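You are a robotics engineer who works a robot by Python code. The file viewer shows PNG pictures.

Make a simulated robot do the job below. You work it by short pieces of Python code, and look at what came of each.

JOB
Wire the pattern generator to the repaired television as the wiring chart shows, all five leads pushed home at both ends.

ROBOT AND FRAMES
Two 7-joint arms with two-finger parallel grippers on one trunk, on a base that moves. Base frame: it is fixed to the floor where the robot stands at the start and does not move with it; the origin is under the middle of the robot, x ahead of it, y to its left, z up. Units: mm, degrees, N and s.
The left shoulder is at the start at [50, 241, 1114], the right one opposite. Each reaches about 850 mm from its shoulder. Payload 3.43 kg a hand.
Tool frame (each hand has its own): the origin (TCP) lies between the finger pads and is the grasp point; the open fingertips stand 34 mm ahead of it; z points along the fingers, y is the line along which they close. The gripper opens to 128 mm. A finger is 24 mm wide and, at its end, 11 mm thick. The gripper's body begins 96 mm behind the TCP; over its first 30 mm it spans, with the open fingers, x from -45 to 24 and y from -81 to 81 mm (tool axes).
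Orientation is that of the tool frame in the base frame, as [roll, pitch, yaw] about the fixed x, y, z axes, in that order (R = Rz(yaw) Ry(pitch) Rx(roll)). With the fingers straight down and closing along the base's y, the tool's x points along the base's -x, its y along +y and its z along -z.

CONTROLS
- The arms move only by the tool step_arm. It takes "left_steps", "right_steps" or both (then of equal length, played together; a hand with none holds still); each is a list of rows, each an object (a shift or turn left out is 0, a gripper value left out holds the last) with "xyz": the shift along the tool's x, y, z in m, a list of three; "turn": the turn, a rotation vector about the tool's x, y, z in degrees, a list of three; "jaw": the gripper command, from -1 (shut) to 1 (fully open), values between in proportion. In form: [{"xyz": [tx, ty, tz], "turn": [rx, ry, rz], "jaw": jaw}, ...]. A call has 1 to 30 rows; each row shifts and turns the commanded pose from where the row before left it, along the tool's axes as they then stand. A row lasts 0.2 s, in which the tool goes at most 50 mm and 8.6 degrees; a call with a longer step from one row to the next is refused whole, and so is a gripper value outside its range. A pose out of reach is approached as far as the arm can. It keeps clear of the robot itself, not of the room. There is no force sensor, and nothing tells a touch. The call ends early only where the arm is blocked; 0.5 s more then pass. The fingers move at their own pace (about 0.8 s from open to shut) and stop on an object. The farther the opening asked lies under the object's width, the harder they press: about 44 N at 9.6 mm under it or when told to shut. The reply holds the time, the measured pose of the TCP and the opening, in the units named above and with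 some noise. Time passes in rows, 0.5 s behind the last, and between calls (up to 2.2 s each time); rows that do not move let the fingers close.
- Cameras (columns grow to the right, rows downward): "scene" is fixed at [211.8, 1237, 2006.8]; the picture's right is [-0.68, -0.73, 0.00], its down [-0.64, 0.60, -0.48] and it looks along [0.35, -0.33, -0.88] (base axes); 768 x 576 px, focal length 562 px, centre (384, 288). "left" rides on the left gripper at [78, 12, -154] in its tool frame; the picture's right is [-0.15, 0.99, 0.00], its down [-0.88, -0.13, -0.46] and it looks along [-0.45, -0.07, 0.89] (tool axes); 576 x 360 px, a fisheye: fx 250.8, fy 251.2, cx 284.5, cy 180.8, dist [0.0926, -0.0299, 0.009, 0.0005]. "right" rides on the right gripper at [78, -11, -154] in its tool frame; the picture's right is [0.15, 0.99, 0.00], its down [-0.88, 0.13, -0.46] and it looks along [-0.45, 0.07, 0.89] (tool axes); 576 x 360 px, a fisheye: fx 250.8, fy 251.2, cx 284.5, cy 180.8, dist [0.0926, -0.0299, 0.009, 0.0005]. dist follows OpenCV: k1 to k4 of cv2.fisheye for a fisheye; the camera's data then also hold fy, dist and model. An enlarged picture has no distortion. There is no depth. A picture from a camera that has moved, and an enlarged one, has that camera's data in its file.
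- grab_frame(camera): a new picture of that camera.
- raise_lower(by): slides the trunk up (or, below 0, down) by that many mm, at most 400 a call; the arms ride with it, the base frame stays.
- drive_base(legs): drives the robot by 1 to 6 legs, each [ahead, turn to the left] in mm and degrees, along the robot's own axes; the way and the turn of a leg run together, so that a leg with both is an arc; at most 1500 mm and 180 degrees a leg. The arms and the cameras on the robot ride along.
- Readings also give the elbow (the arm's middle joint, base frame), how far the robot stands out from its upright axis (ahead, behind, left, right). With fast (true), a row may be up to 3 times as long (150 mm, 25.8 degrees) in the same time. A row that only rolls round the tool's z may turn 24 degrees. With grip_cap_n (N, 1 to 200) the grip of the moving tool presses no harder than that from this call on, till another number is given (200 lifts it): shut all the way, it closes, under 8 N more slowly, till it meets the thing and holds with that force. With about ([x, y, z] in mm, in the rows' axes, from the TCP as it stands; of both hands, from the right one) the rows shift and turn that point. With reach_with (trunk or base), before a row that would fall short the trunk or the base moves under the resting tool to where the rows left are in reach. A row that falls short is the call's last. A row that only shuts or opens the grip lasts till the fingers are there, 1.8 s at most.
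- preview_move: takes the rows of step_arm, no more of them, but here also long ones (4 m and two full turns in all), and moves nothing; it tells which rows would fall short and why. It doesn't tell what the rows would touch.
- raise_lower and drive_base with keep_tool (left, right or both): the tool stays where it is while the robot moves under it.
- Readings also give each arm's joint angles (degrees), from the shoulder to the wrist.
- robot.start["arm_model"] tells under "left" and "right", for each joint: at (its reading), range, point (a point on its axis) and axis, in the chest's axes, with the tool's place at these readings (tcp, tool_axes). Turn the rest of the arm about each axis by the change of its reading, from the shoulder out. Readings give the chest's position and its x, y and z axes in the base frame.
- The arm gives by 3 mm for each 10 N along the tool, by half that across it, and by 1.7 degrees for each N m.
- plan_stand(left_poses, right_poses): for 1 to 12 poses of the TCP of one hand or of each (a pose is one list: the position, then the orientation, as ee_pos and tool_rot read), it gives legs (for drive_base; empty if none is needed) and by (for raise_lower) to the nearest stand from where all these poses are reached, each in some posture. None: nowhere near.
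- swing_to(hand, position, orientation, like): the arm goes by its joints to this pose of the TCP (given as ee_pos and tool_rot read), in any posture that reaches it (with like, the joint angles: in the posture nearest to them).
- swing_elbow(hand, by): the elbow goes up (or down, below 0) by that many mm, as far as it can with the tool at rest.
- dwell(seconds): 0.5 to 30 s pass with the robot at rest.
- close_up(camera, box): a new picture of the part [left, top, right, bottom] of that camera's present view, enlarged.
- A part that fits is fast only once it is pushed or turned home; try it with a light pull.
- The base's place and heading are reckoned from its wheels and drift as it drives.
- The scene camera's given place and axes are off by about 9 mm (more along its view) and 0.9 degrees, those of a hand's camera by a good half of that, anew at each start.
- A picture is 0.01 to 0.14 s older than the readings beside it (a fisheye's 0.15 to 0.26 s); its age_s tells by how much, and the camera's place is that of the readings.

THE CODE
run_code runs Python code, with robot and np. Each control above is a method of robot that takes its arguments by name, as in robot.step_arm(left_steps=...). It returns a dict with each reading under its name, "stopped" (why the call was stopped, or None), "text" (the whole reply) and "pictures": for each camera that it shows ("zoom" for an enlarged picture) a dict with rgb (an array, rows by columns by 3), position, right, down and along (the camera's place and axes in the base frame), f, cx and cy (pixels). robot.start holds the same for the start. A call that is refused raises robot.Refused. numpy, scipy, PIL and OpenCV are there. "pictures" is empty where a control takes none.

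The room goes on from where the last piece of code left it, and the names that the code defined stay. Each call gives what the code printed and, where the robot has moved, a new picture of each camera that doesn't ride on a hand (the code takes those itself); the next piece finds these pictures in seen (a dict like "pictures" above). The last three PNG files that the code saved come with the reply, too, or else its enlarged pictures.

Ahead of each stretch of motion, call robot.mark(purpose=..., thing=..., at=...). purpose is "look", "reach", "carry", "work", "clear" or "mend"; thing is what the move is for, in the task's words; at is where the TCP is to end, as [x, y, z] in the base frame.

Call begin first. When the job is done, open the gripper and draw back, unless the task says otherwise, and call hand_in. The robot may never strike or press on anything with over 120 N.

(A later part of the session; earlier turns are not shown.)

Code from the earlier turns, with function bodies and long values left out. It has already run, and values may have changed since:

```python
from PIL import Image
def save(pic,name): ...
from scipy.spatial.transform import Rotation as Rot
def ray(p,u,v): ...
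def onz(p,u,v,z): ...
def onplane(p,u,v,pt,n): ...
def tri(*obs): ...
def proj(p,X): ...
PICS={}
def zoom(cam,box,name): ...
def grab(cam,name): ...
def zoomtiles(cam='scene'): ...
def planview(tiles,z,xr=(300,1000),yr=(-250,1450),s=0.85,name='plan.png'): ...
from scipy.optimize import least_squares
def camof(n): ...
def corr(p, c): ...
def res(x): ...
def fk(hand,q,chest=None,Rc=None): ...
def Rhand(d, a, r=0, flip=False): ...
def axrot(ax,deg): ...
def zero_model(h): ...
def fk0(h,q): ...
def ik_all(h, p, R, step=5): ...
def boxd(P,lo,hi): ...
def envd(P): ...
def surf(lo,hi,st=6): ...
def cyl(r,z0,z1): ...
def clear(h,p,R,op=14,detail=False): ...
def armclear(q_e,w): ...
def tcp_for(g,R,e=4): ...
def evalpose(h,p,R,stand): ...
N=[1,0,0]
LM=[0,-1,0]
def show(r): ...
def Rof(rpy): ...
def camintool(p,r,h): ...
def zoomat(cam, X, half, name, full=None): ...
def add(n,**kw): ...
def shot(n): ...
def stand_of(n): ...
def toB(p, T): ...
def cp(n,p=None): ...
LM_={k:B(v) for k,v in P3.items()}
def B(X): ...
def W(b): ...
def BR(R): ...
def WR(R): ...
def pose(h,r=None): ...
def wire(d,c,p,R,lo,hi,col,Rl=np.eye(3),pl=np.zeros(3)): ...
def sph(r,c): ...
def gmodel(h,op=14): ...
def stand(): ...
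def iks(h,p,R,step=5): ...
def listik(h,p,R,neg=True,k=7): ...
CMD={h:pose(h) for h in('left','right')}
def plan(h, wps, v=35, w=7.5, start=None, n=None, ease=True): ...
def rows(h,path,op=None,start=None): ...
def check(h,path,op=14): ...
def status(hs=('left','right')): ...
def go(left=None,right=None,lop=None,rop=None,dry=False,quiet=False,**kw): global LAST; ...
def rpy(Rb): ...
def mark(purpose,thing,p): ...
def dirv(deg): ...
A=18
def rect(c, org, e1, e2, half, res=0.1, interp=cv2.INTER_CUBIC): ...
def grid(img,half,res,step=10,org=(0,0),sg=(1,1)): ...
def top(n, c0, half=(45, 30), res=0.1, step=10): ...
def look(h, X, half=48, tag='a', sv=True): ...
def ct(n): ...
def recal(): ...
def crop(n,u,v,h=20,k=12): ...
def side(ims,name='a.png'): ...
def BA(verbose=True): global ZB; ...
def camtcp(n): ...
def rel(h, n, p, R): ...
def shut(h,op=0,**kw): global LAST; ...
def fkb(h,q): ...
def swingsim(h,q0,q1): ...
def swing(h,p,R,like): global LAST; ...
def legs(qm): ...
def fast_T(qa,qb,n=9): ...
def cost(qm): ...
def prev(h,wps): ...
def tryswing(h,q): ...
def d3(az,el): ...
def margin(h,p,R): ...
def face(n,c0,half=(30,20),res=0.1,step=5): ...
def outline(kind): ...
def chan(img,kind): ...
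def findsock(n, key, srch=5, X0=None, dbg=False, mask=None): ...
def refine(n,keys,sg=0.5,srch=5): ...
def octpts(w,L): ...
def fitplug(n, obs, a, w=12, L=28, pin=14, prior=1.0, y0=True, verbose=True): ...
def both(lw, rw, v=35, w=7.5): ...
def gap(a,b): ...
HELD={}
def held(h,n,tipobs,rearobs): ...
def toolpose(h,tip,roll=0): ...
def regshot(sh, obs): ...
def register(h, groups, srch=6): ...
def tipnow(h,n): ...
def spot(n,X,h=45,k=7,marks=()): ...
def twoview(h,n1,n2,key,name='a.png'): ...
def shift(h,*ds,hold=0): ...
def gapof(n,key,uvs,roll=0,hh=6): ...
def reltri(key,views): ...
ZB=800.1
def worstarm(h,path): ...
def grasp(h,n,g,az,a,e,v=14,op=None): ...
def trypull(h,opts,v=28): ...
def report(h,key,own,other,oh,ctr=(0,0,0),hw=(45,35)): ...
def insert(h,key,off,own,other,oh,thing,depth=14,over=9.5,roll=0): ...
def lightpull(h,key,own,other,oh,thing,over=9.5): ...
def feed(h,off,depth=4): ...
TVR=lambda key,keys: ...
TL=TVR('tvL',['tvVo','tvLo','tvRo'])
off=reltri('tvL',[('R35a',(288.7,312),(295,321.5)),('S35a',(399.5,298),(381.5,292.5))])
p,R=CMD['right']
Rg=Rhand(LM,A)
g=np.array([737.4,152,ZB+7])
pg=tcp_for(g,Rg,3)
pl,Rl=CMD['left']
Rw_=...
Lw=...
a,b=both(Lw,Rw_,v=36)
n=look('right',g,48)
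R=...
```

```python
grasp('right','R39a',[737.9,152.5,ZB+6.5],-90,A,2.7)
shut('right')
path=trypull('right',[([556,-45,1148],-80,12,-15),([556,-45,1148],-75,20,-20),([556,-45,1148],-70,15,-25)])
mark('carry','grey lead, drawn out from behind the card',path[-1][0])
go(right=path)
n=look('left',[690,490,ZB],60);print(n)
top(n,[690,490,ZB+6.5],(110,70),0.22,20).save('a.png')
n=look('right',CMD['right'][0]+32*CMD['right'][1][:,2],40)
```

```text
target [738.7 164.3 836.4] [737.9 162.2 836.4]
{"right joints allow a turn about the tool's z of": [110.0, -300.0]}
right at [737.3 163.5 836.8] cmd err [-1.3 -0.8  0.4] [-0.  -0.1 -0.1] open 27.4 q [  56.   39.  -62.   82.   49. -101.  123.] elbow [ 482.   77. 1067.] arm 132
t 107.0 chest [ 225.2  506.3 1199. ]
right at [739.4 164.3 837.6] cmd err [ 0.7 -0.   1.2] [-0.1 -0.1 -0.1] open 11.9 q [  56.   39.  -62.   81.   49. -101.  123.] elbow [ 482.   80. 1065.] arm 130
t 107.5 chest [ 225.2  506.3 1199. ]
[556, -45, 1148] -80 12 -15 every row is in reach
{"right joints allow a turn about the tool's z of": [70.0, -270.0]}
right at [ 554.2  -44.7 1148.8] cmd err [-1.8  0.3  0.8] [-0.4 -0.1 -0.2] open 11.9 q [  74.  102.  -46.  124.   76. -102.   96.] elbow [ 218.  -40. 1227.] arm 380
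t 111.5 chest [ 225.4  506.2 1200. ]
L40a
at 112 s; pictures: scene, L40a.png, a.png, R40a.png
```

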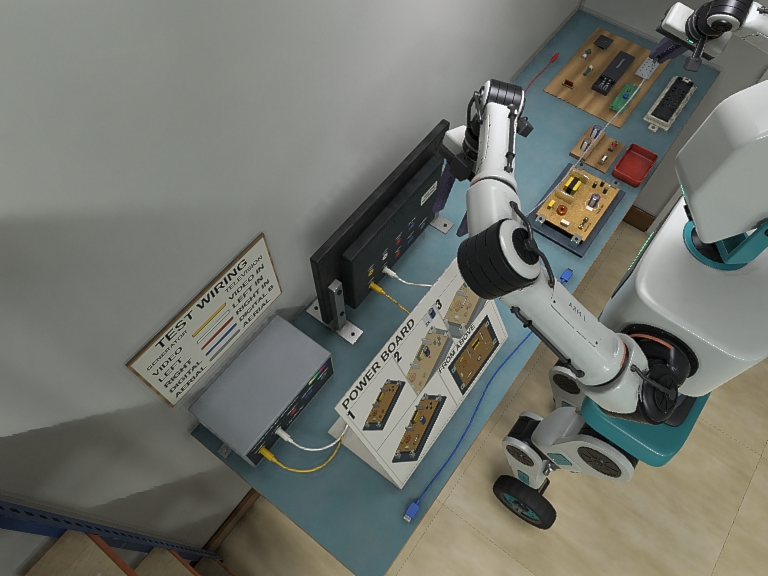

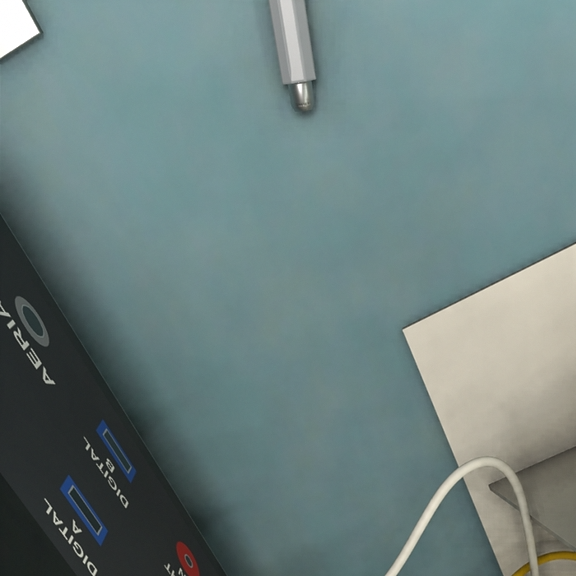

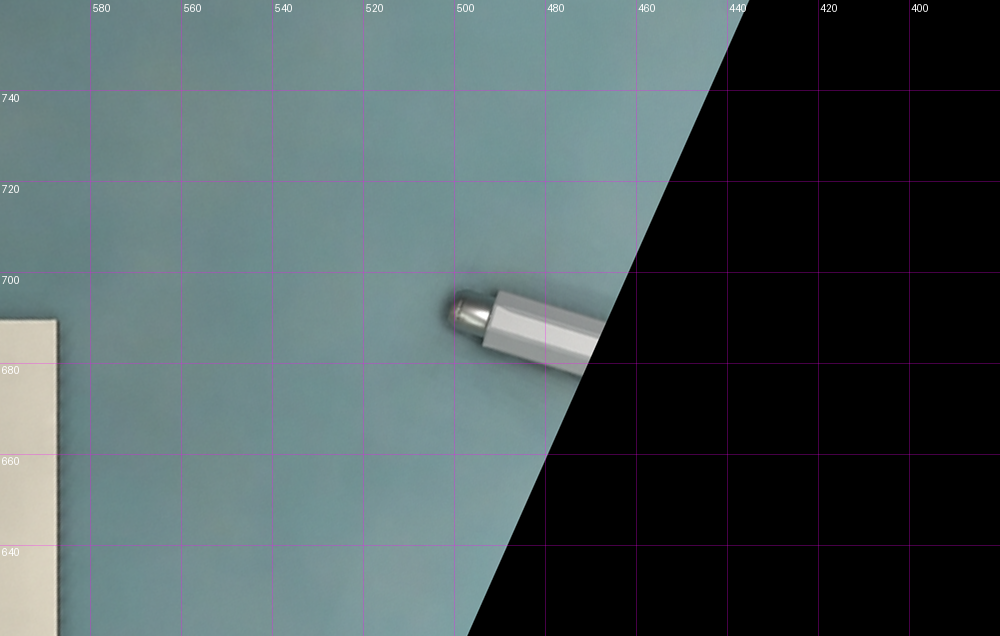

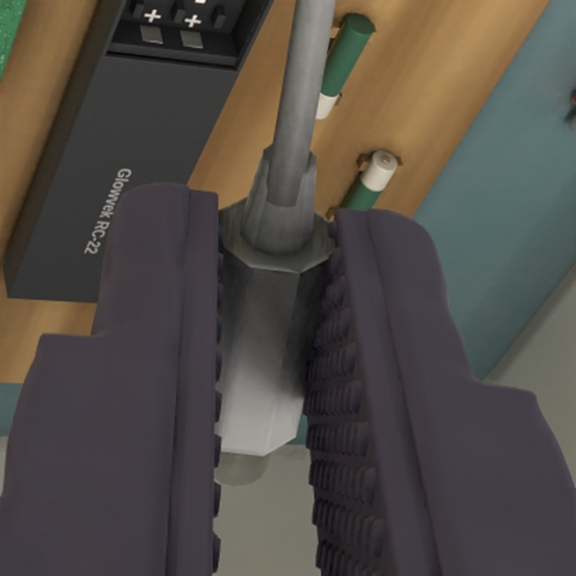

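```python
Rp=Rhand(dirv(74),13);g=np.array([684.7,474.7,ZB+6.5]);pp=tcp_for(g,Rp,3.5)
print(clear('left',pp,Rp,28));listik('left',pp,Rp,k=4)
path=plan('left',[(np.array([680,470,1090.]),Rp),(pp-60*Rp[:,2],Rp)],v=32)
go(left=path,lop=28,dry=True)
mark('reach','grey lead, left plug',pp)
go(left=path,lop=28)
n=look('left',g,48);print(n,camtcp(n)[0]);top(n,[685,475,ZB+6.5]).save('a.png')
```

```text
[(41.5, 'body', 'tvbox'), (56.5, 'body', 'postR'), (70.1, 'body', 'panel')]
    [ 106.  -22. -144.   69.  128.  -57.  144.] elb [ 555.  615. 1262.] arm 77
    [  93.  -10. -122.   69.  100.  -72.  152.] elb [ 580.  668. 1207.] arm 41
    [ 78.  -5. -99.  69.  75. -89. 151.] elb [ 579.  697. 1132.] arm 4
    [  61.   -5.  -76.   69.   49. -104.  143.] elb [ 550.  694. 1057.] arm -5
    [  46.  -12.  -53.   69.   20. -114.  128.] elb [ 503.  660. 1002.] arm 9
left 12 rows; clearance ((33.8, 'finger', 'card', 1), np.float64(58.9))
every row is in reach
{"left joints allow a turn about the tool's z of": [320.0, -20.0]}
left at [680.1 456.1 892. ] cmd err [ 1.   0.9 -2.8] [ 0.2 -0.1 -0.1] open 27.9 q [ 102.  -12. -121.   71.  107.  -75.  151.] elbow [ 574.  662. 1250.] arm 88
t 114.4 chest [ 225.2  506.6 1197.9]
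L41a [680.3 455.1 892. ]
at 114 s; pictures: scene, L41a.png, a.png
```

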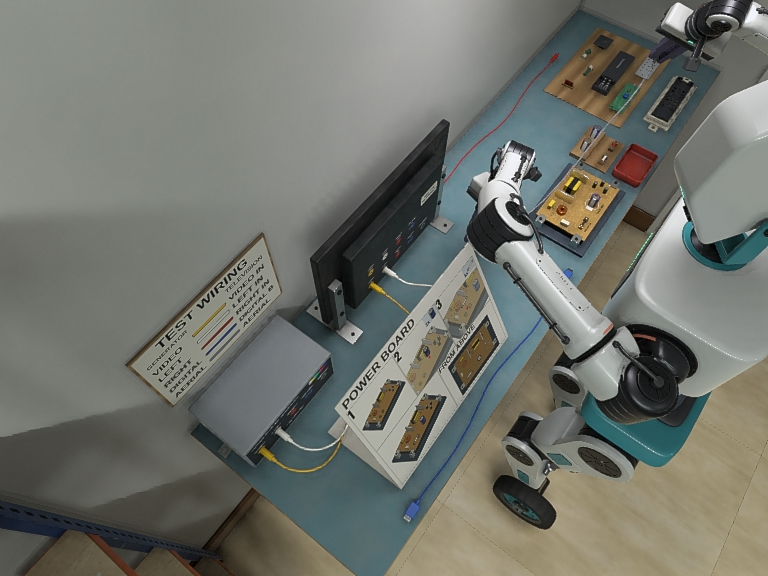

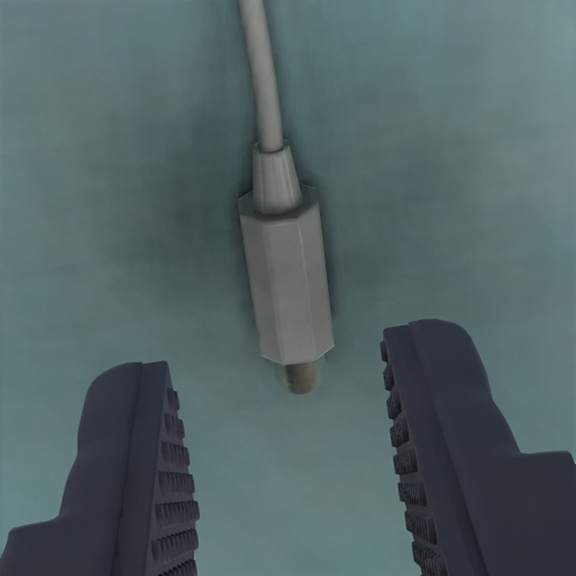

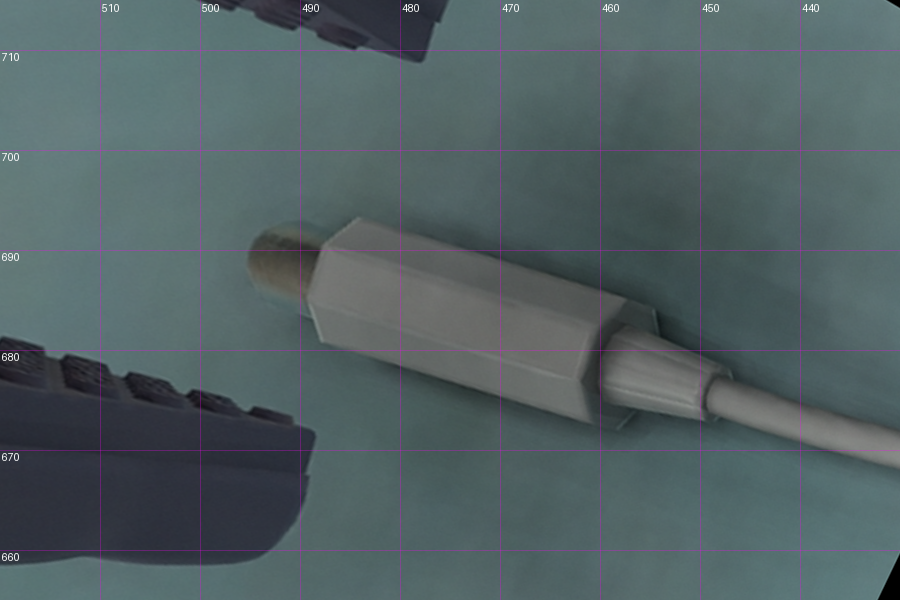

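```python
grasp('left','L41a',[681.7,467.5,ZB+6.5],73.6,13,2.7,v=18)
shut('left')
RA=Rhand(N,13,47)
Lw=[(CMD['left'][0]+[0,-3,70],CMD['left'][1]),(np.array([715,490,1030.]),Rhand(dirv(70),12)),(np.array([725,700,1040.]),Rhand(dirv(62),10)),(np.array([728,1010,1020.]),Rhand(dirv(20),10,25)),(np.array([722,1010,930.]),Rhand(N,13,45)),(tcp_for([724,945,872],RA,3),RA)]
Rw_=[(CMD['right'][0]+[20,10,0],CMD['right'][1]),(np.array([630,10,1140.]),Rhand(d3(-70,10),A,-18)),(np.array([700,180,1090.]),Rhand(d3(-45,5),A,-30)),(np.array([735,440,990.]),Rhand(dirv(-8),A,-55)),(np.array([745,470,930.]),Rhand(N,A,-63)),(np.array([748,470,915.]),Rhand(N,A,-65))]
a,b=both(Lw,Rw_,v=38);print(gap(a,b));go(a,b,dry=True);print(worstarm('left',a),worstarm('right',b))
listik('left',*Lw[-1])
```

```text
target [678.5 460.8 837.1] [679.7 460.7 837.1]
{"left joints allow a turn about the tool's z of": [320.0, -20.0]}
left at [679.5 461.4 835.5] cmd err [ 1.1  0.6 -1.6] [0.1 0.1 0.2] open 27.9 q [  94.  -12. -122.   68.  100.  -73.  152.] elbow [ 581.  661. 1205.] arm 44
t 115.6 chest [ 225.4  506.3 1196.3]
left at [679.5 461.3 835.5] cmd err [ 1.   0.5 -1.6] [ 0.1  0.1 -0.3] open 11.8 q [  94.  -12. -122.   68.  100.  -73.  151.] elbow [ 582.  661. 1206.] arm 44
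t 116.4 chest [ 225.5  506.3 1196.3]
[611. 592. 571. 551. 533. 521. 517. 517. 519. 521. 523. 526. 527. 527. 528. 529. 531. 532. 534. 533. 524. 511. 498. 481. 463. 449.]
left 26 rows; clearance ((18.4, 'body', 'card', 24), np.float64(19.9))
right 26 rows; clearance ((30.7, 'finger', 'tvbox', 25), np.float64(77.8))
every row is in reach
[(1, 87), (16, 111), (48, 130), (64, 149), (78, 128), (88, 113), (91, 117), (75, 127), (60, 90), (70, 121), (57, 120), (40, 100), (2, 73)] [(229, 385), (226, 367), (223, 352), (218, 340), (212, 332), (148, 319), (96, 307), (38, 290), (22, 250), (28, 205), (27, 173), (20, 131), (14, 104)]
    [  98.   32.  143.   52. -107.  -92.  -67.] elb [ 539.  917. 1215.] arm 24
    [  91.   26.  129.   52.  -89. -101.  -69.] elb [ 554.  892. 1188.] arm 10
    [  79.   69. -107.   52.  155.  -75.  -31.] elb [ 409. 1028. 1166.] arm 63
    [ 67.  70. -87.  52. 145. -78. -27.] elb [ 401. 1029. 1148.] arm 63
    [ 55.  69. -66.  52. 136. -80. -23.] elb [ 395. 1027. 1129.] arm 62
    [ 38.  63. -33.  52. 117. -88. -18.] elb [ 391. 1017. 1090.] arm 58
    [ 32.  55. -10.  52.  99. -96. -15.] elb [ 397.  997. 1055.] arm 51
    [  32.   47.    8.   52.   81. -105.  -15.] elb [ 413.  972. 1028.] arm 39
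    [  35.   39.   24.   52.   62. -113.  -18.] elb [ 436.  943. 1013.] arm 24
at 116 s; pictures: scene
```

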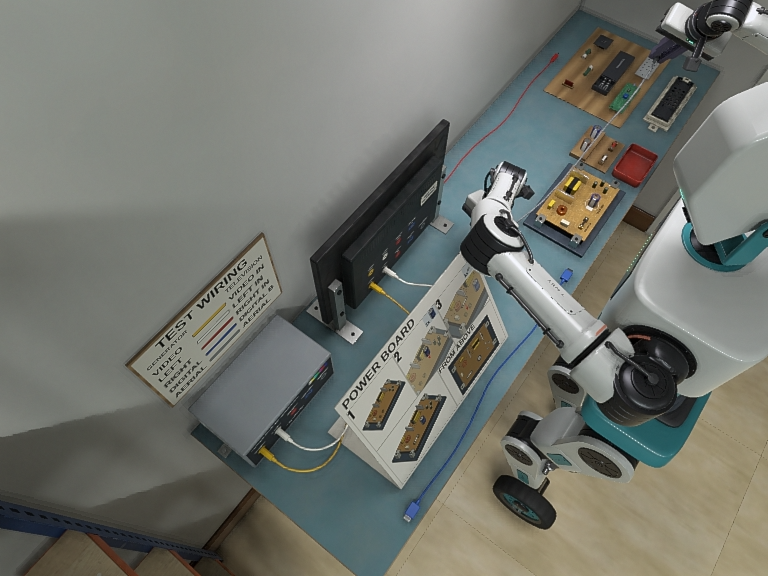

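```python
Lw[4]=(np.array([722,1030,935.]),Rhand(N,13,46));Lw[5]=(tcp_for([726,940,866],RA,3),RA)
a,b=both(Lw[:5],Rw_[:5],v=38);print(check('left',a),check('right',b))
a2=plan('left',[Lw[5]],v=16,start=a[-1]);b2=plan('right',[Rw_[5]],n=len(a2),start=b[-1]);print(check('left',a2),len(a),len(a2))
mark('carry','grey lead to generator AERIAL and television AERIAL',Lw[-1][0])
go(a,b);go(a2+[a2[-1]],b2)
GL=[(LM_['gA']+[-10,0,0],48,['gA','gD']),(LM_['gR']+[0,-15,0],60,['gD','gR'])]
GR=[([750,975,870],32,['gA','gD','gR']),(LM_['tvRo']+[0,0,-10],52,['tvVo','tvLo','tvR','tvRo','tvDo','tvD'])]
nl=register('left',GL);nr=register('right',GR)
nr2=look('right',CMD['right'][0]+36*CMD['right'][1][:,2]+[10,0,0],40,'d',False);ns=look('scene',[775,520,893],36,'a',False)
side([Image.fromarray(PICS[nl[0]]['rgb']),Image.fromarray(PICS[nr[0]]['rgb'])],'a.png');side([Image.fromarray(PICS[nr2]['rgb']),Image.fromarray(PICS[ns]['rgb'])],'b.png');print(nl,nr,nr2,ns)
side([Image.fromarray(PICS[shot(nl[0])]['rgb']),Image.fromarray(PICS[shot(nr[0])]['rgb'])],'c.png')
```

```text
((18.5, 'finger', 'gen', 23), np.float64(19.6)) ((33.7, 'finger', 'tvbox', 24), np.float64(96.7))
((19.4, 'finger', 'gen', 0), np.float64(48.9)) 25 7
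{"left joints allow a turn about the tool's z of": [140.0, -210.0], "right joints allow a turn about the tool's z of": [180.0, -200.0]}
left at [ 725.  1031.1  941.6] cmd err [3.  1.1 6.6] [-0.5 -1.4  0.1] open 11.8 q [  80.   62. -105.   26.  155.  -93.  -36.] elbow [ 445. 1009. 1168.] arm 99
right at [743.8 468.6 931.7] cmd err [-1.2 -1.4  1.7] [-0.4 -0.3 -0.4] open 11.9 q [ 44.  41. -58.  98.  96. -37.  37.] elbow [ 446.   70. 1033.] arm 108
t 122.0 chest [ 224.9  505.1 1199.3]
{"left joints allow a turn about the tool's z of": [150.0, -200.0], "right joints allow a turn about the tool's z of": [180.0, -200.0]}
left at [721.4 963.1 885.9] cmd err [ 2.4  1.  -0.7] [-0.1  0.  -0.3] open 11.8 q [ 68.  68. -91.  51. 148. -76. -29.] elbow [ 410. 1025. 1150.] arm 57
right at [748.8 469.7 914.6] cmd err [ 0.8 -0.3 -0.4] [-0.1  0.2  0.1] open 11.9 q [ 41.  39. -56.  94. 101. -37.  29.] elbow [ 440.   77. 1018.] arm 87
t 123.9 chest [ 224.9  507.5 1199.3]
left [('L42b', 'gD'), ('L42b', 'gR')] (array([-0.7,  1.5,  0.5, -0. , -0. ,  0.1]), 0.9)
right [('R42a', 'gA'), ('R42b', 'tvVo'), ('R42b', 'tvLo'), ('R42b', 'tvR'), ('R42b', 'tvRo'), ('R42b', 'tvDo')] (array([-0.2,  0.9, -0. , -0.1, -0.1, -0.3]), 0.7)
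['L42a', 'L42b'] ['R42a', 'R42b'] R42d S42a
at 124 s; pictures: scene, a.png, b.png, c.png
```

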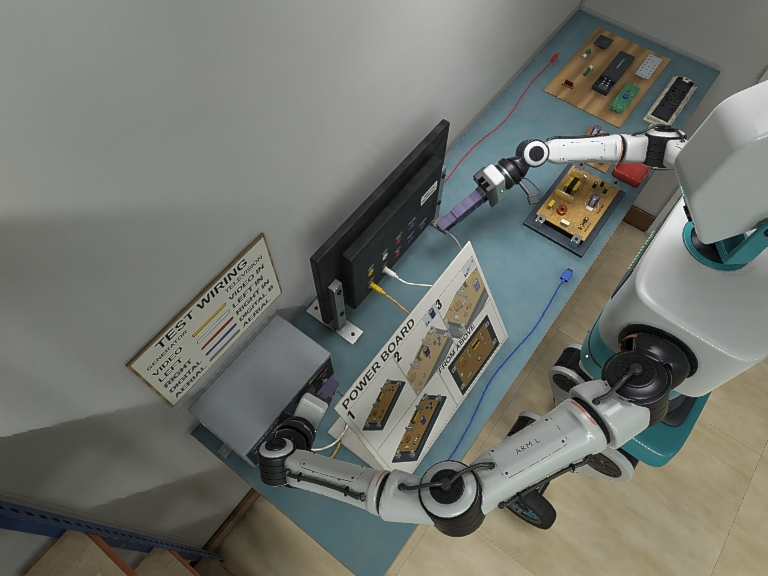

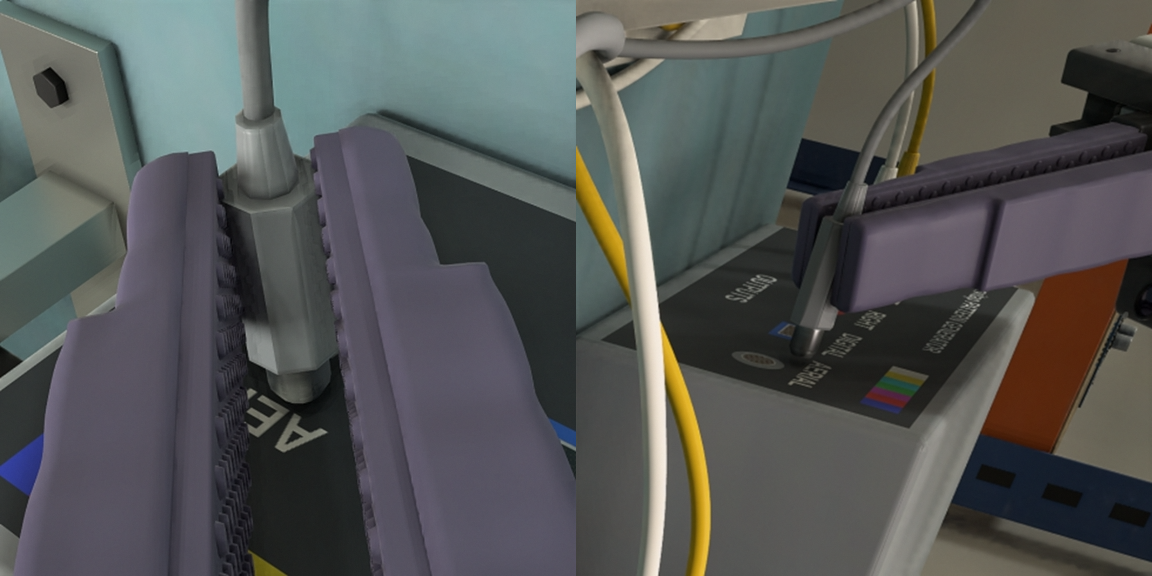

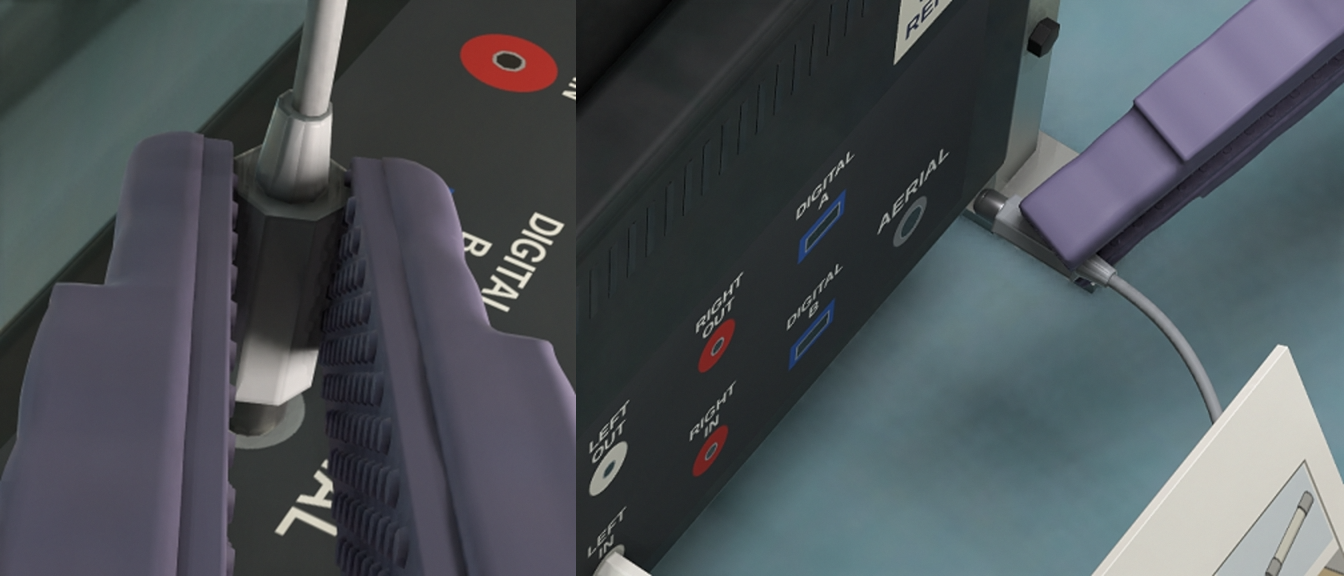

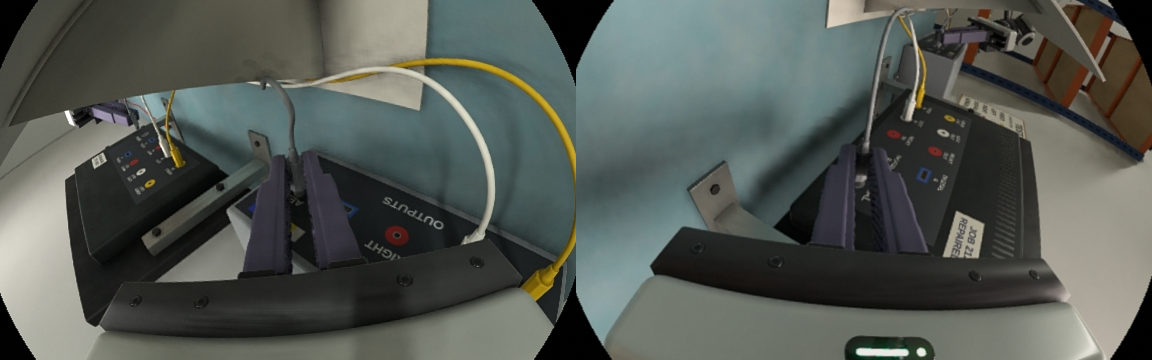

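```python
side([crop('L42a',295,375,52,6),crop('R42a',215,340,45,7)],'a.png');side([crop('R42d',265,405,52,6),crop('S42a',425,210,45,7)],'b.png')
```

```text
at 124 s; pictures: a.png, b.png
```

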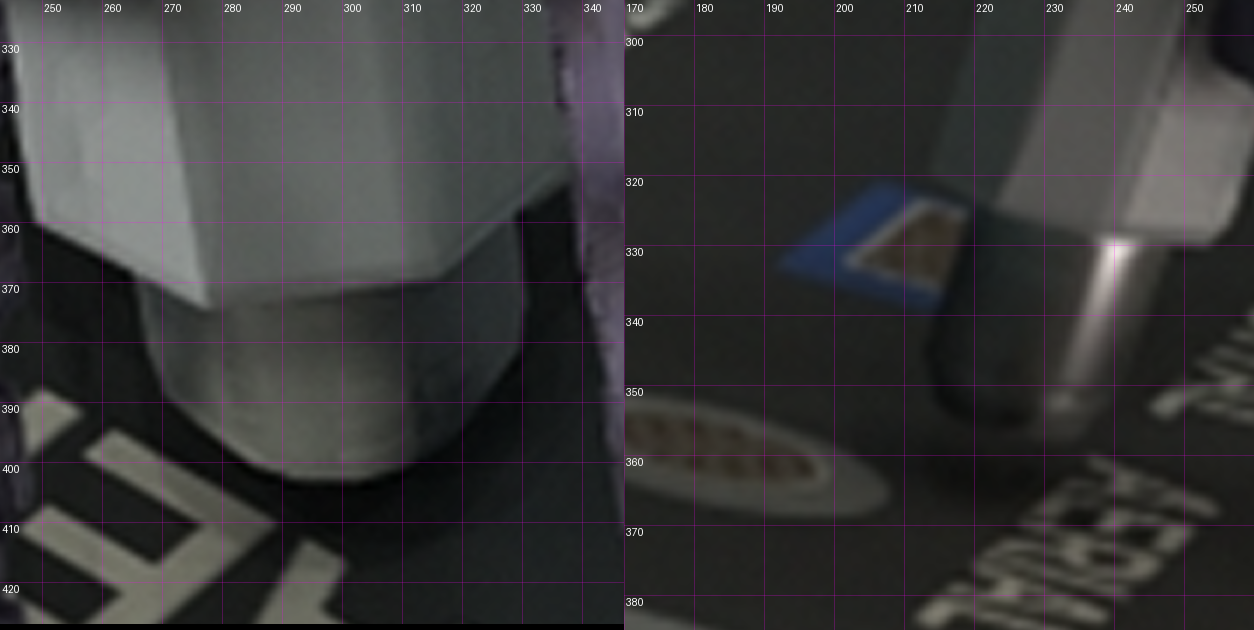

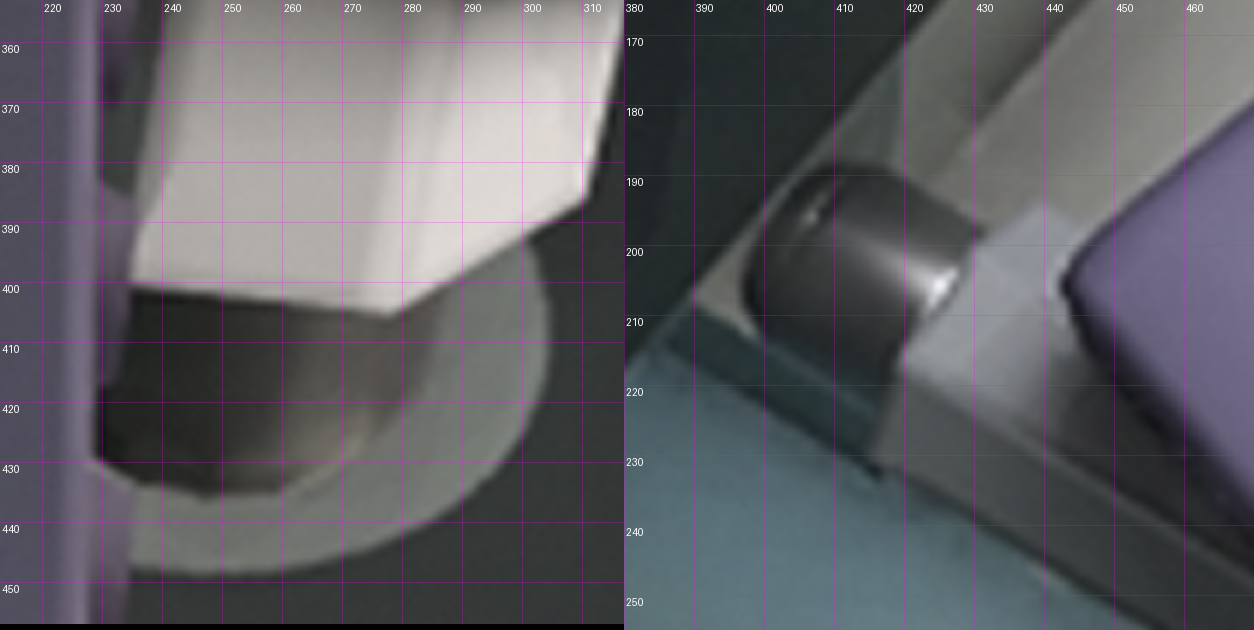

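```python
def V8(phi,x=0,w=13): r=w/2/np.cos(np.pi/8);return [x,r*np.sin(np.radians(phi)),r*np.cos(np.radians(phi))]
def fit2(h,n,obs,tilt,pin,cams=None):
    # obs: [(picture, point in plug frame, u, v)]; pose of the plug in the tool frame of picture n
    p,R=camtcp(n);R0=Rhand(N,tilt).T;C={o[0]:cp(o[0]) for o in obs};C.update(cams or {})
    def tf(x): return R0@Rot.from_rotvec(np.radians(x[3:6])).as_matrix()
    def f(x): return np.r_[np.concatenate([proj(C[m],p+R@(tf(x)@np.array(P,float)+x[:3]))-[u,v] for m,P,u,v in obs]),x[3]/3,x[4]/3,x[5]/1.5]
    s=least_squares(f,np.r_[R0@[17,0,0]+[0,0,32],0,0,0],loss='soft_l1');Rp=tf(s.x);HELD[h]=(s.x[:3]+pin*Rp[:,0],Rp[:,0]);HROT[h]=Rp
    with np.printoptions(precision=2): print(h,'tip',p+R@HELD[h][0],'in tool',HELD[h][0],'roll,pitch,yaw',s.x[3:],'res',np.round(s.fun[:-3],1))
HROT={}
def anchored(n,key):
    # scene picture with its pixel centre shifted so that the socket falls where it is seen
    c=dict(cp(n));d=findsock(n,key,4)[1]-proj(c,LM_[key]);c['cx']+=d[0];c['cy']+=d[1];return c
fit2('left','L42a',[('L42a',V8(-67.5),249,360),('L42a',V8(-22.5),277.5,374.5),('L42a',V8(22.5),316,369),('L42a',V8(67.5),338,353),('L42a',V8(-67.5,-28),223,201),('L42a',V8(-22.5,-28),250,213),('L42a',V8(22.5,-28),293,208),
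 ('R42a',V8(-67.5),254,330),('R42a',V8(-112.5),241,328.5),('R42a',V8(-157.5),224,325),('R42a',V8(157.5),213.5,320),('R42a',[-37.5,0,0],282,186),('R42a',[10,0,0],224,355.5)],13,10)
fit2('right','R42d',[('R42d',V8(-22.5),235,400.5),('R42d',V8(22.5),278,405.5),('R42d',V8(67.5),310.5,386.5),('R42d',V8(22.5,-28),313,220),('R42d',V8(-22.5,-28),266,214),
 ('S42a',V8(22.5),440,194),('S42a',V8(67.5),429,201),('S42a',V8(112.5),419,218),('S42a',V8(157.5),416,231),('S42a',[-37.5,0,0],535,277),('S42a',[10,0,0],403,199)],18,10,{'S42a':anchored('S42a','tvA')})
```

```text
left tip [759.46 940.02 865.34] in tool [-28.37  -0.03  36.88] roll,pitch,yaw [ 0.64  0.1  -0.38] res [-0.1 -0.5 -0.3  0.1 -0.   0.9  3.1 -4.9 -2.8 -1.2  0.8  0.7  0.2  0.1  0.3  0.5 -0.7  1.1 -0.1  0.2  1.2  0.   0.2 -1.1  0.6  2.8]
right tip [787.36 495.27 900.51] in tool [-26.39   0.09  40.66] roll,pitch,yaw [-1.27 -0.32 -0.25] res [-1.9 -0.3  0.7 -0.7 -0.  -1.1  2.3  0.2 -0.9  0.6 -0.3 -0.9  1.3  0.2  1.2 -1.3 -0.6 -0.6 -0.2  1.5 -1.8 -2.3]
at 124 s; pictures: none, as the robot has not moved
```

```python
for h in HELD: HELD[h]=(HELD[h][0]-HELD[h][1],HELD[h][1])
p,R=toolpose('left',LM_['gA']-[3,0,0],47);tgt=rel('left','L42a',p,R);print(tgt[0]-CMD['left'][0])
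mark('carry','grey lead to generator AERIAL',p)
path=plan('left',[(CMD['left'][0]+[-2,-3,-3],CMD['left'][1]),tgt],v=5);go(left=path+[path[-1]]*2)
a,b=report('left','gA',GL,GR,'right',[-5,0,0],(62,45))
```

```text
[ -0.9 -11.2 -11.3]
{"left joints allow a turn about the tool's z of": [150.0, -200.0]}
left at [719.7 950.7 873.5] cmd err [ 1.6 -0.2 -1.8] [-0.  -0.1 -0.3] open 11.8 q [ 67.  69. -91.  54. 148. -73. -28.] elbow [ 406. 1027. 1147.] arm 47
t 125.3 chest [ 224.8  507.4 1199.3]
left [('L43a', 'gA'), ('L43b', 'gR')] (array([-0.7,  1. ,  0.3, -0.1, -0. , -0. ]), 0.4)
right [('R43a', 'gA'), ('R43b', 'tvVo'), ('R43b', 'tvLo'), ('R43b', 'tvR'), ('R43b', 'tvRo'), ('R43b', 'tvDo')] (array([-0.4,  1.1,  0.2, -0.1, -0. ,  0. ]), 0.6)
L43a R43a tip-socket by model [-3.29 -1.17 -0.7 ] az,el [-0.23  0.25]
at 125 s; pictures: scene, a.png
```

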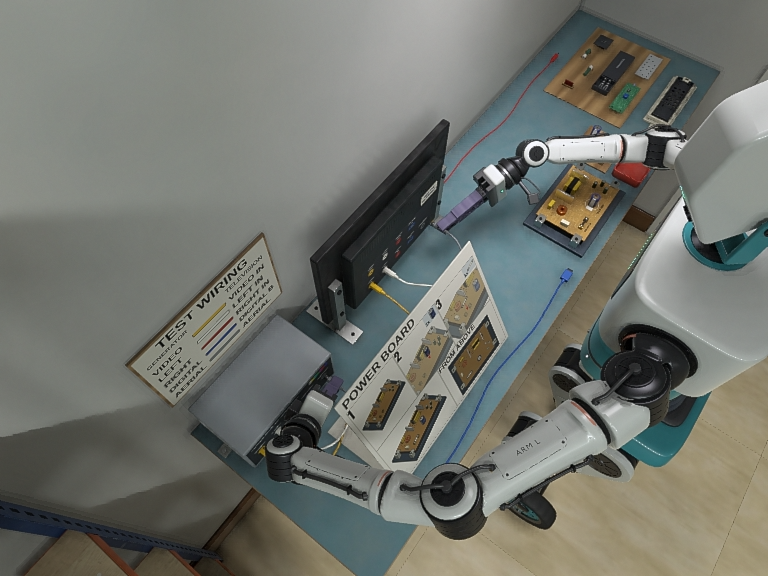

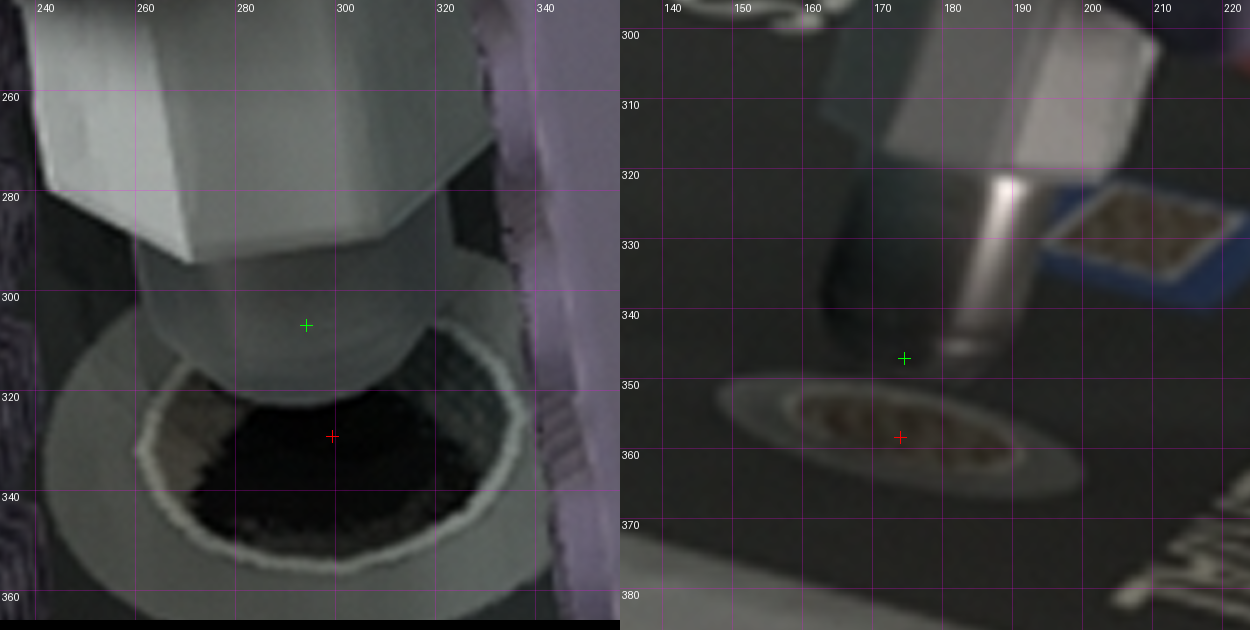

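```python
res_=insert('left','gA',np.array([-3.3,-1.25,-0.55]),GL,GR,'right','grey lead into generator AERIAL',depth=9)
```

```text
left [('L43a', 'gA'), ('L43b', 'gR')] (array([-0.7,  1. ,  0.3, -0.1, -0. , -0. ]), 0.6)
{"left joints allow a turn about the tool's z of": [150.0, -200.0]}
left at [726.2 951.2 876.2] cmd err [ 0.8 -0.9  0.4] [-0.1 -0.  -0.5] open 11.8 q [ 67.  67. -91.  51. 148. -75. -29.] elbow [ 413. 1019. 1142.] arm 44
t 126.7 chest [ 224.6  505.2 1199.4]
left [('L44b', 'gD'), ('L44b', 'gR')] (array([ 0. , -0.1,  0.1,  0. ,  0. ,  0. ]), 0.9)
right [('R44b', 'tvVo'), ('R44b', 'tvLo'), ('R44b', 'tvR'), ('R44b', 'tvRo'), ('R44b', 'tvDo')] (array([-0.4,  1.3,  0.1, -0.1, -0. , -0. ]), 0.3)
L44a R44a tip-socket by model [ 2.18 -0.02 -0.52] az,el [-0.36  0.25]
{"left joints allow a turn about the tool's z of": [150.0, -200.0]}
left at [734.  952.6 875.4] cmd err [-5.9  0.5 -0.4] [-0.4  0.6 -1.1] open 11.8 q [ 67.  64. -90.  45. 148. -78. -29.] elbow [ 426. 1016. 1141.] arm 41
t 128.1 chest [ 224.4  505.8 1199.9]
left [('L45b', 'gD'), ('L45b', 'gR')] (array([-0.1, -0.4,  0.8,  0. ,  0. ,  0. ]), 0.9)
right [('R45b', 'tvVo'), ('R45b', 'tvLo'), ('R45b', 'tvR'), ('R45b', 'tvRo'), ('R45b', 'tvDo')] (array([-0.8,  0.3, -0.1, -0. , -0. ,  0. ]), 0.3)
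L45a R45a tip-socket by model [ 9.35  0.03 -0.24] az,el [-1.01 -0.42]
at 128 s; pictures: scene, fed.png, a.png, pushed.png
```

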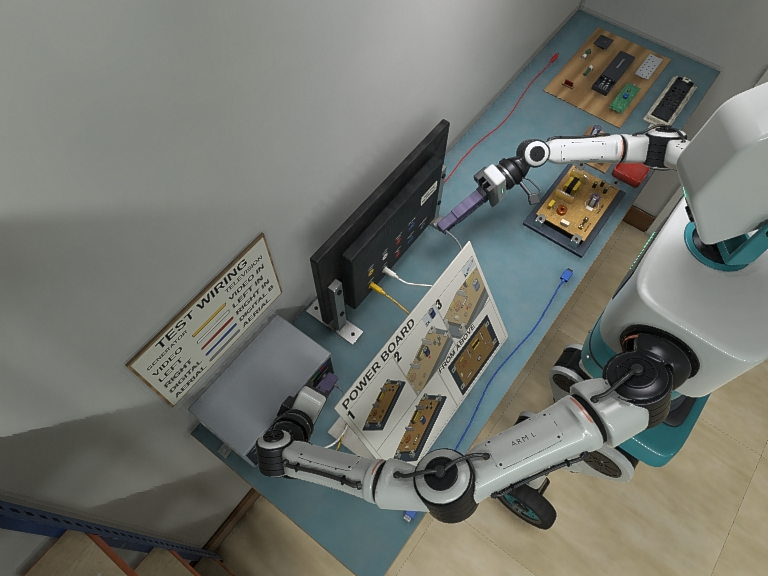

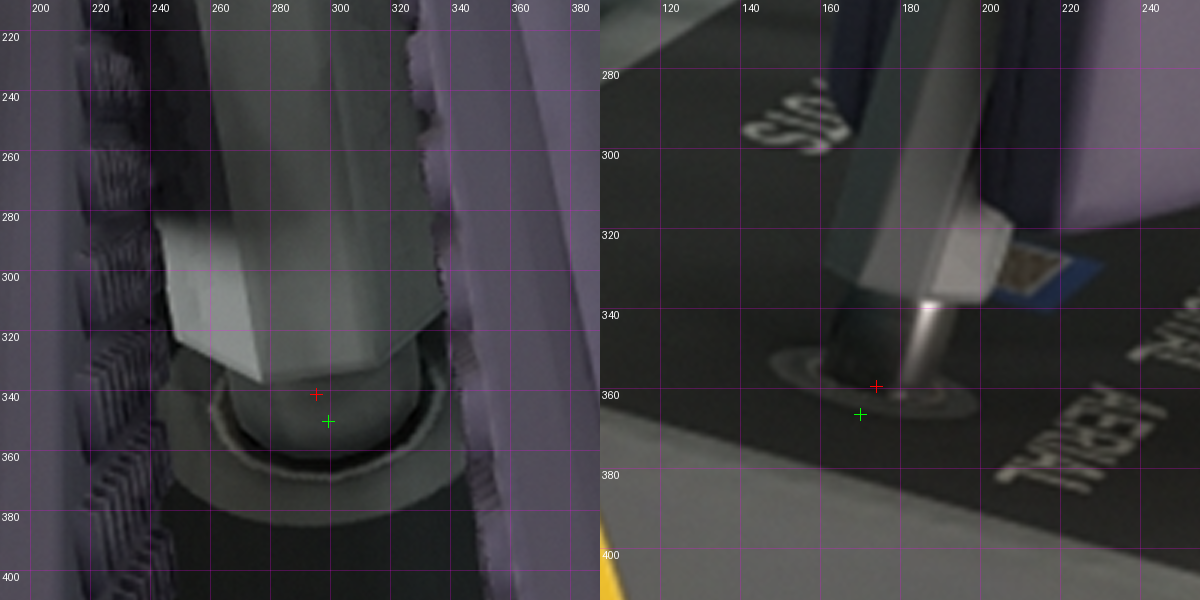

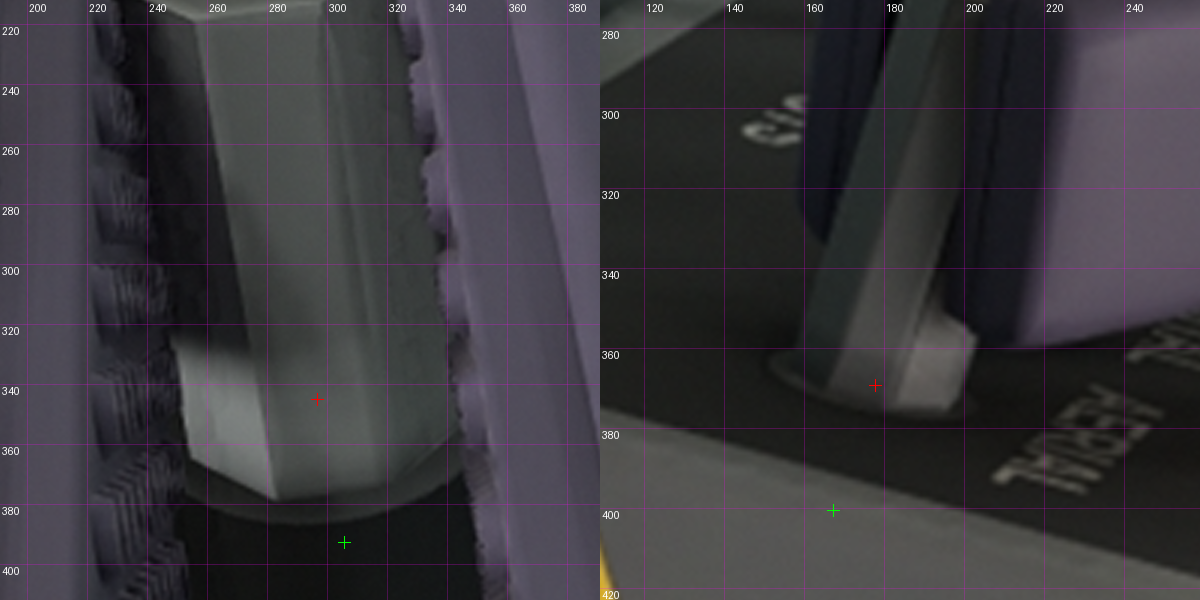

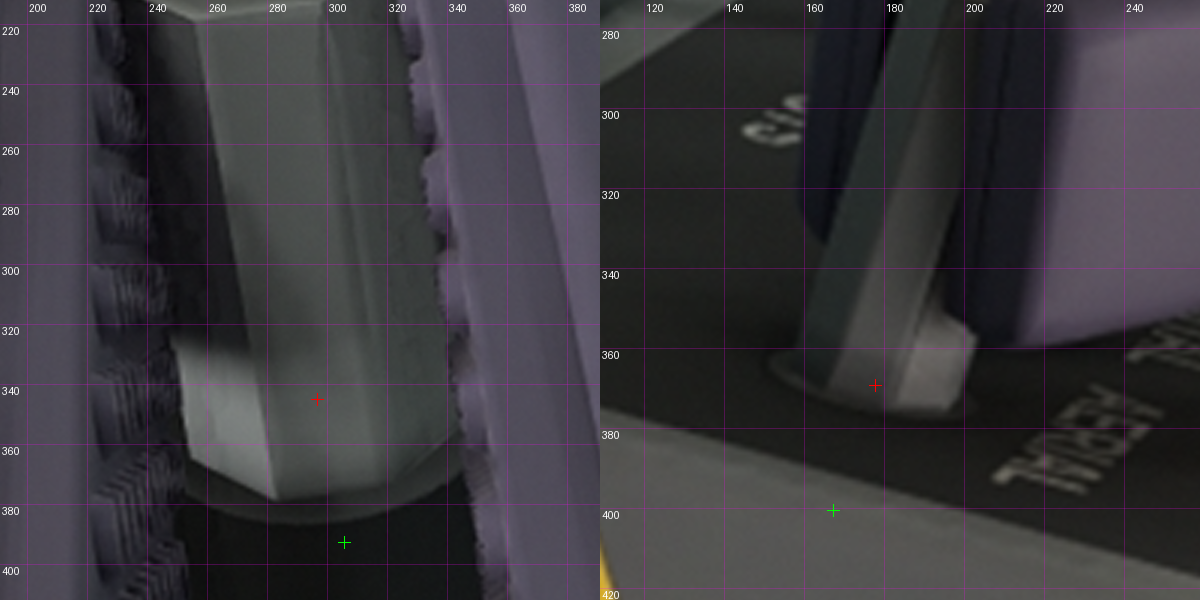

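```python
print('gap',gapof('L45a','gA',[(283,378.5),(318,373.5)],47,6.5))
a,b=lightpull('left','gA',GL,GR,'right','grey lead in generator AERIAL')
```

```text
gap [-0.1, -0.04]
{"left joints allow a turn about the tool's z of": [150.0, -200.0]}
left at [732.6 952.  876.1] cmd err [ 3.7 -0.1  0.3] [ 0.  -0.5 -0.2] open 11.8 q [ 67.  66. -90.  50. 148. -74. -28.] elbow [ 418. 1021. 1142.] arm 43
t 128.9 chest [ 226.   506.3 1198.9]
left [('L46b', 'gD'), ('L46b', 'gR')] (array([-0.5,  1.3,  0.7,  0. ,  0. ,  0.1]), 1.6)
right [('R46b', 'tvVo'), ('R46b', 'tvLo'), ('R46b', 'tvR'), ('R46b', 'tvRo'), ('R46b', 'tvDo')] (array([-1.4,  1.4, -0.5,  0. , -0. , -0. ]), 0.3)
L46a R46a tip-socket by model [9.59 0.26 0.18] az,el [0.1  0.45]
at 129 s; pictures: scene, a.png
```

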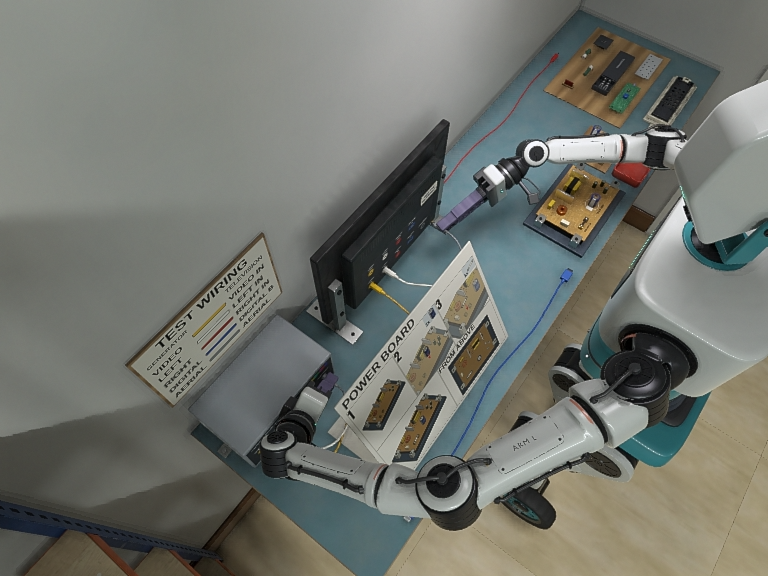

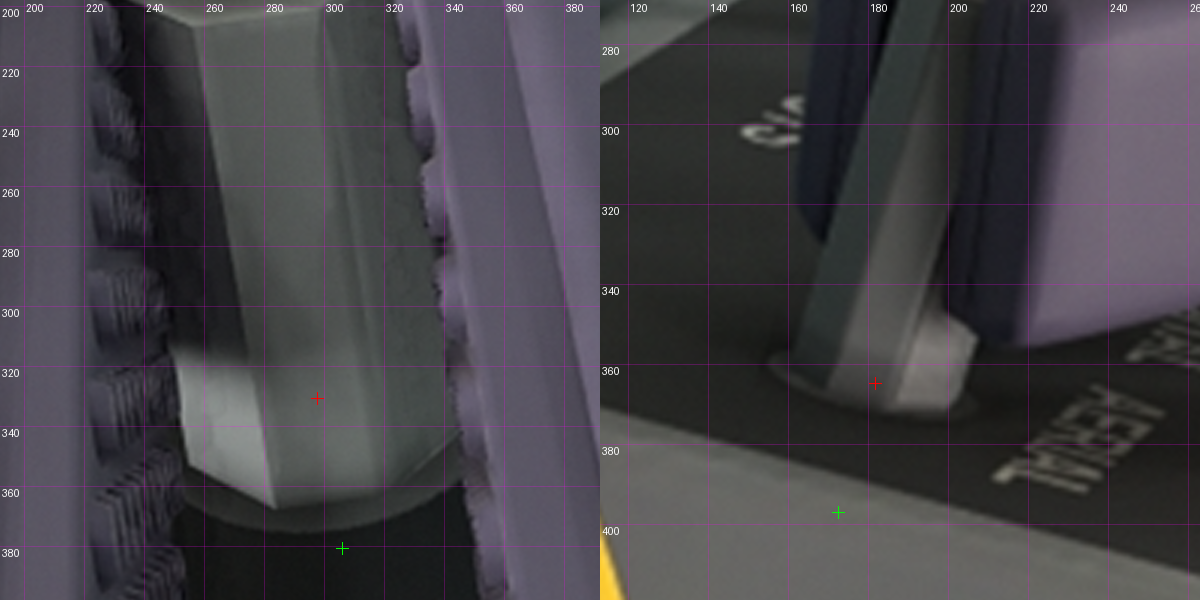

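```python
mark('clear','grey lead in generator AERIAL',[725,1050,1035])
shut('left',24)
p,R=CMD['left'];lp=plan('left',[(p-50*R[:,2]+[6,0,0],R),(np.array([728,1030,955.]),Rhand(N,10,30)),(np.array([728,1050,1035.]),Rhand(N,8,10))],v=20,w=5)
TA=[(LM_['tvA']+[-8,0,0],48,['tvA']),(LM_['tvRo']+[0,-10,-10],56,['tvLo','tvR','tvRo','tvDo','tvD'])]
nr=register('right',TA)
p,R=toolpose('right',LM_['tvA']-[3,0,0],-65);tgt=rel('right',nr[0],p,R)
rp=plan('right',[tgt],v=6);rp+=[rp[-1]]*2
print(check('right',rp),check('left',lp,24),len(lp),len(rp));go(lp,rp,dry=True)
mark('carry','grey lead to television AERIAL',p)
go(lp,rp)
a,b=report('right','tvA',TA,None,'scene',[-5,0,0],(62,45))
```

```text
left at [730.9 952.  873.7] cmd err [ 2.  -0.1 -2.1] [ 0.3 -0.1 -0. ] open 23.5 q [ 66.  67. -90.  50. 148. -74. -28.] elbow [ 416. 1022. 1143.] arm 43
t 129.6 chest [ 225.6  506.4 1198.9]
right [('R47b', 'tvLo'), ('R47b', 'tvR'), ('R47b', 'tvRo'), ('R47b', 'tvDo')] (array([-1.6,  1.6, -0.2, -0. , -0.1, -0. ]), 0.4)
((19.3, 'finger', 'tvbox', 4), np.float64(70.3)) ((13.0, 'finger', 'gen', 0), np.float64(41.0)) 12 7
left 12 rows; clearance ((13.0, 'finger', 'gen', 0), np.float64(41.4))
right 12 rows; clearance ((19.3, 'finger', 'tvbox', 4), np.float64(70.3))
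every row is in reach
{"left joints allow a turn about the tool's z of": [160.0, -180.0], "right joints allow a turn about the tool's z of": [180.0, -200.0]}
left at [ 728.8 1049.7 1034.3] cmd err [ 0.8 -0.3 -0.7] [ 0.1 -0.1  0.2] open 23.5 q [ 99.  71. -90.  62. 100. -92.  -6.] elbow [ 403. 1031. 1218.] arm 153
right at [758.2 484.  908.3] cmd err [-1.3 -0.6  0.5] [-0.3  0.3 -0.3] open 11.9 q [ 42.  36. -57.  90. 100. -37.  29.] elbow [ 452.   94. 1012.] arm 81
t 132.4 chest [ 225.6  506.4 1198.9]
right [('R48a', 'tvA'), ('R48b', 'tvLo'), ('R48b', 'tvR'), ('R48b', 'tvRo'), ('R48b', 'tvDo')] (array([ 0. , -0.2,  0.3, -0. ,  0. , -0. ]), 0.5)
R48a S48a tip-socket by model [-3.74 -0.31  0.54] az,el [-0.35 -0.28]
at 132 s; pictures: scene, a.png
```

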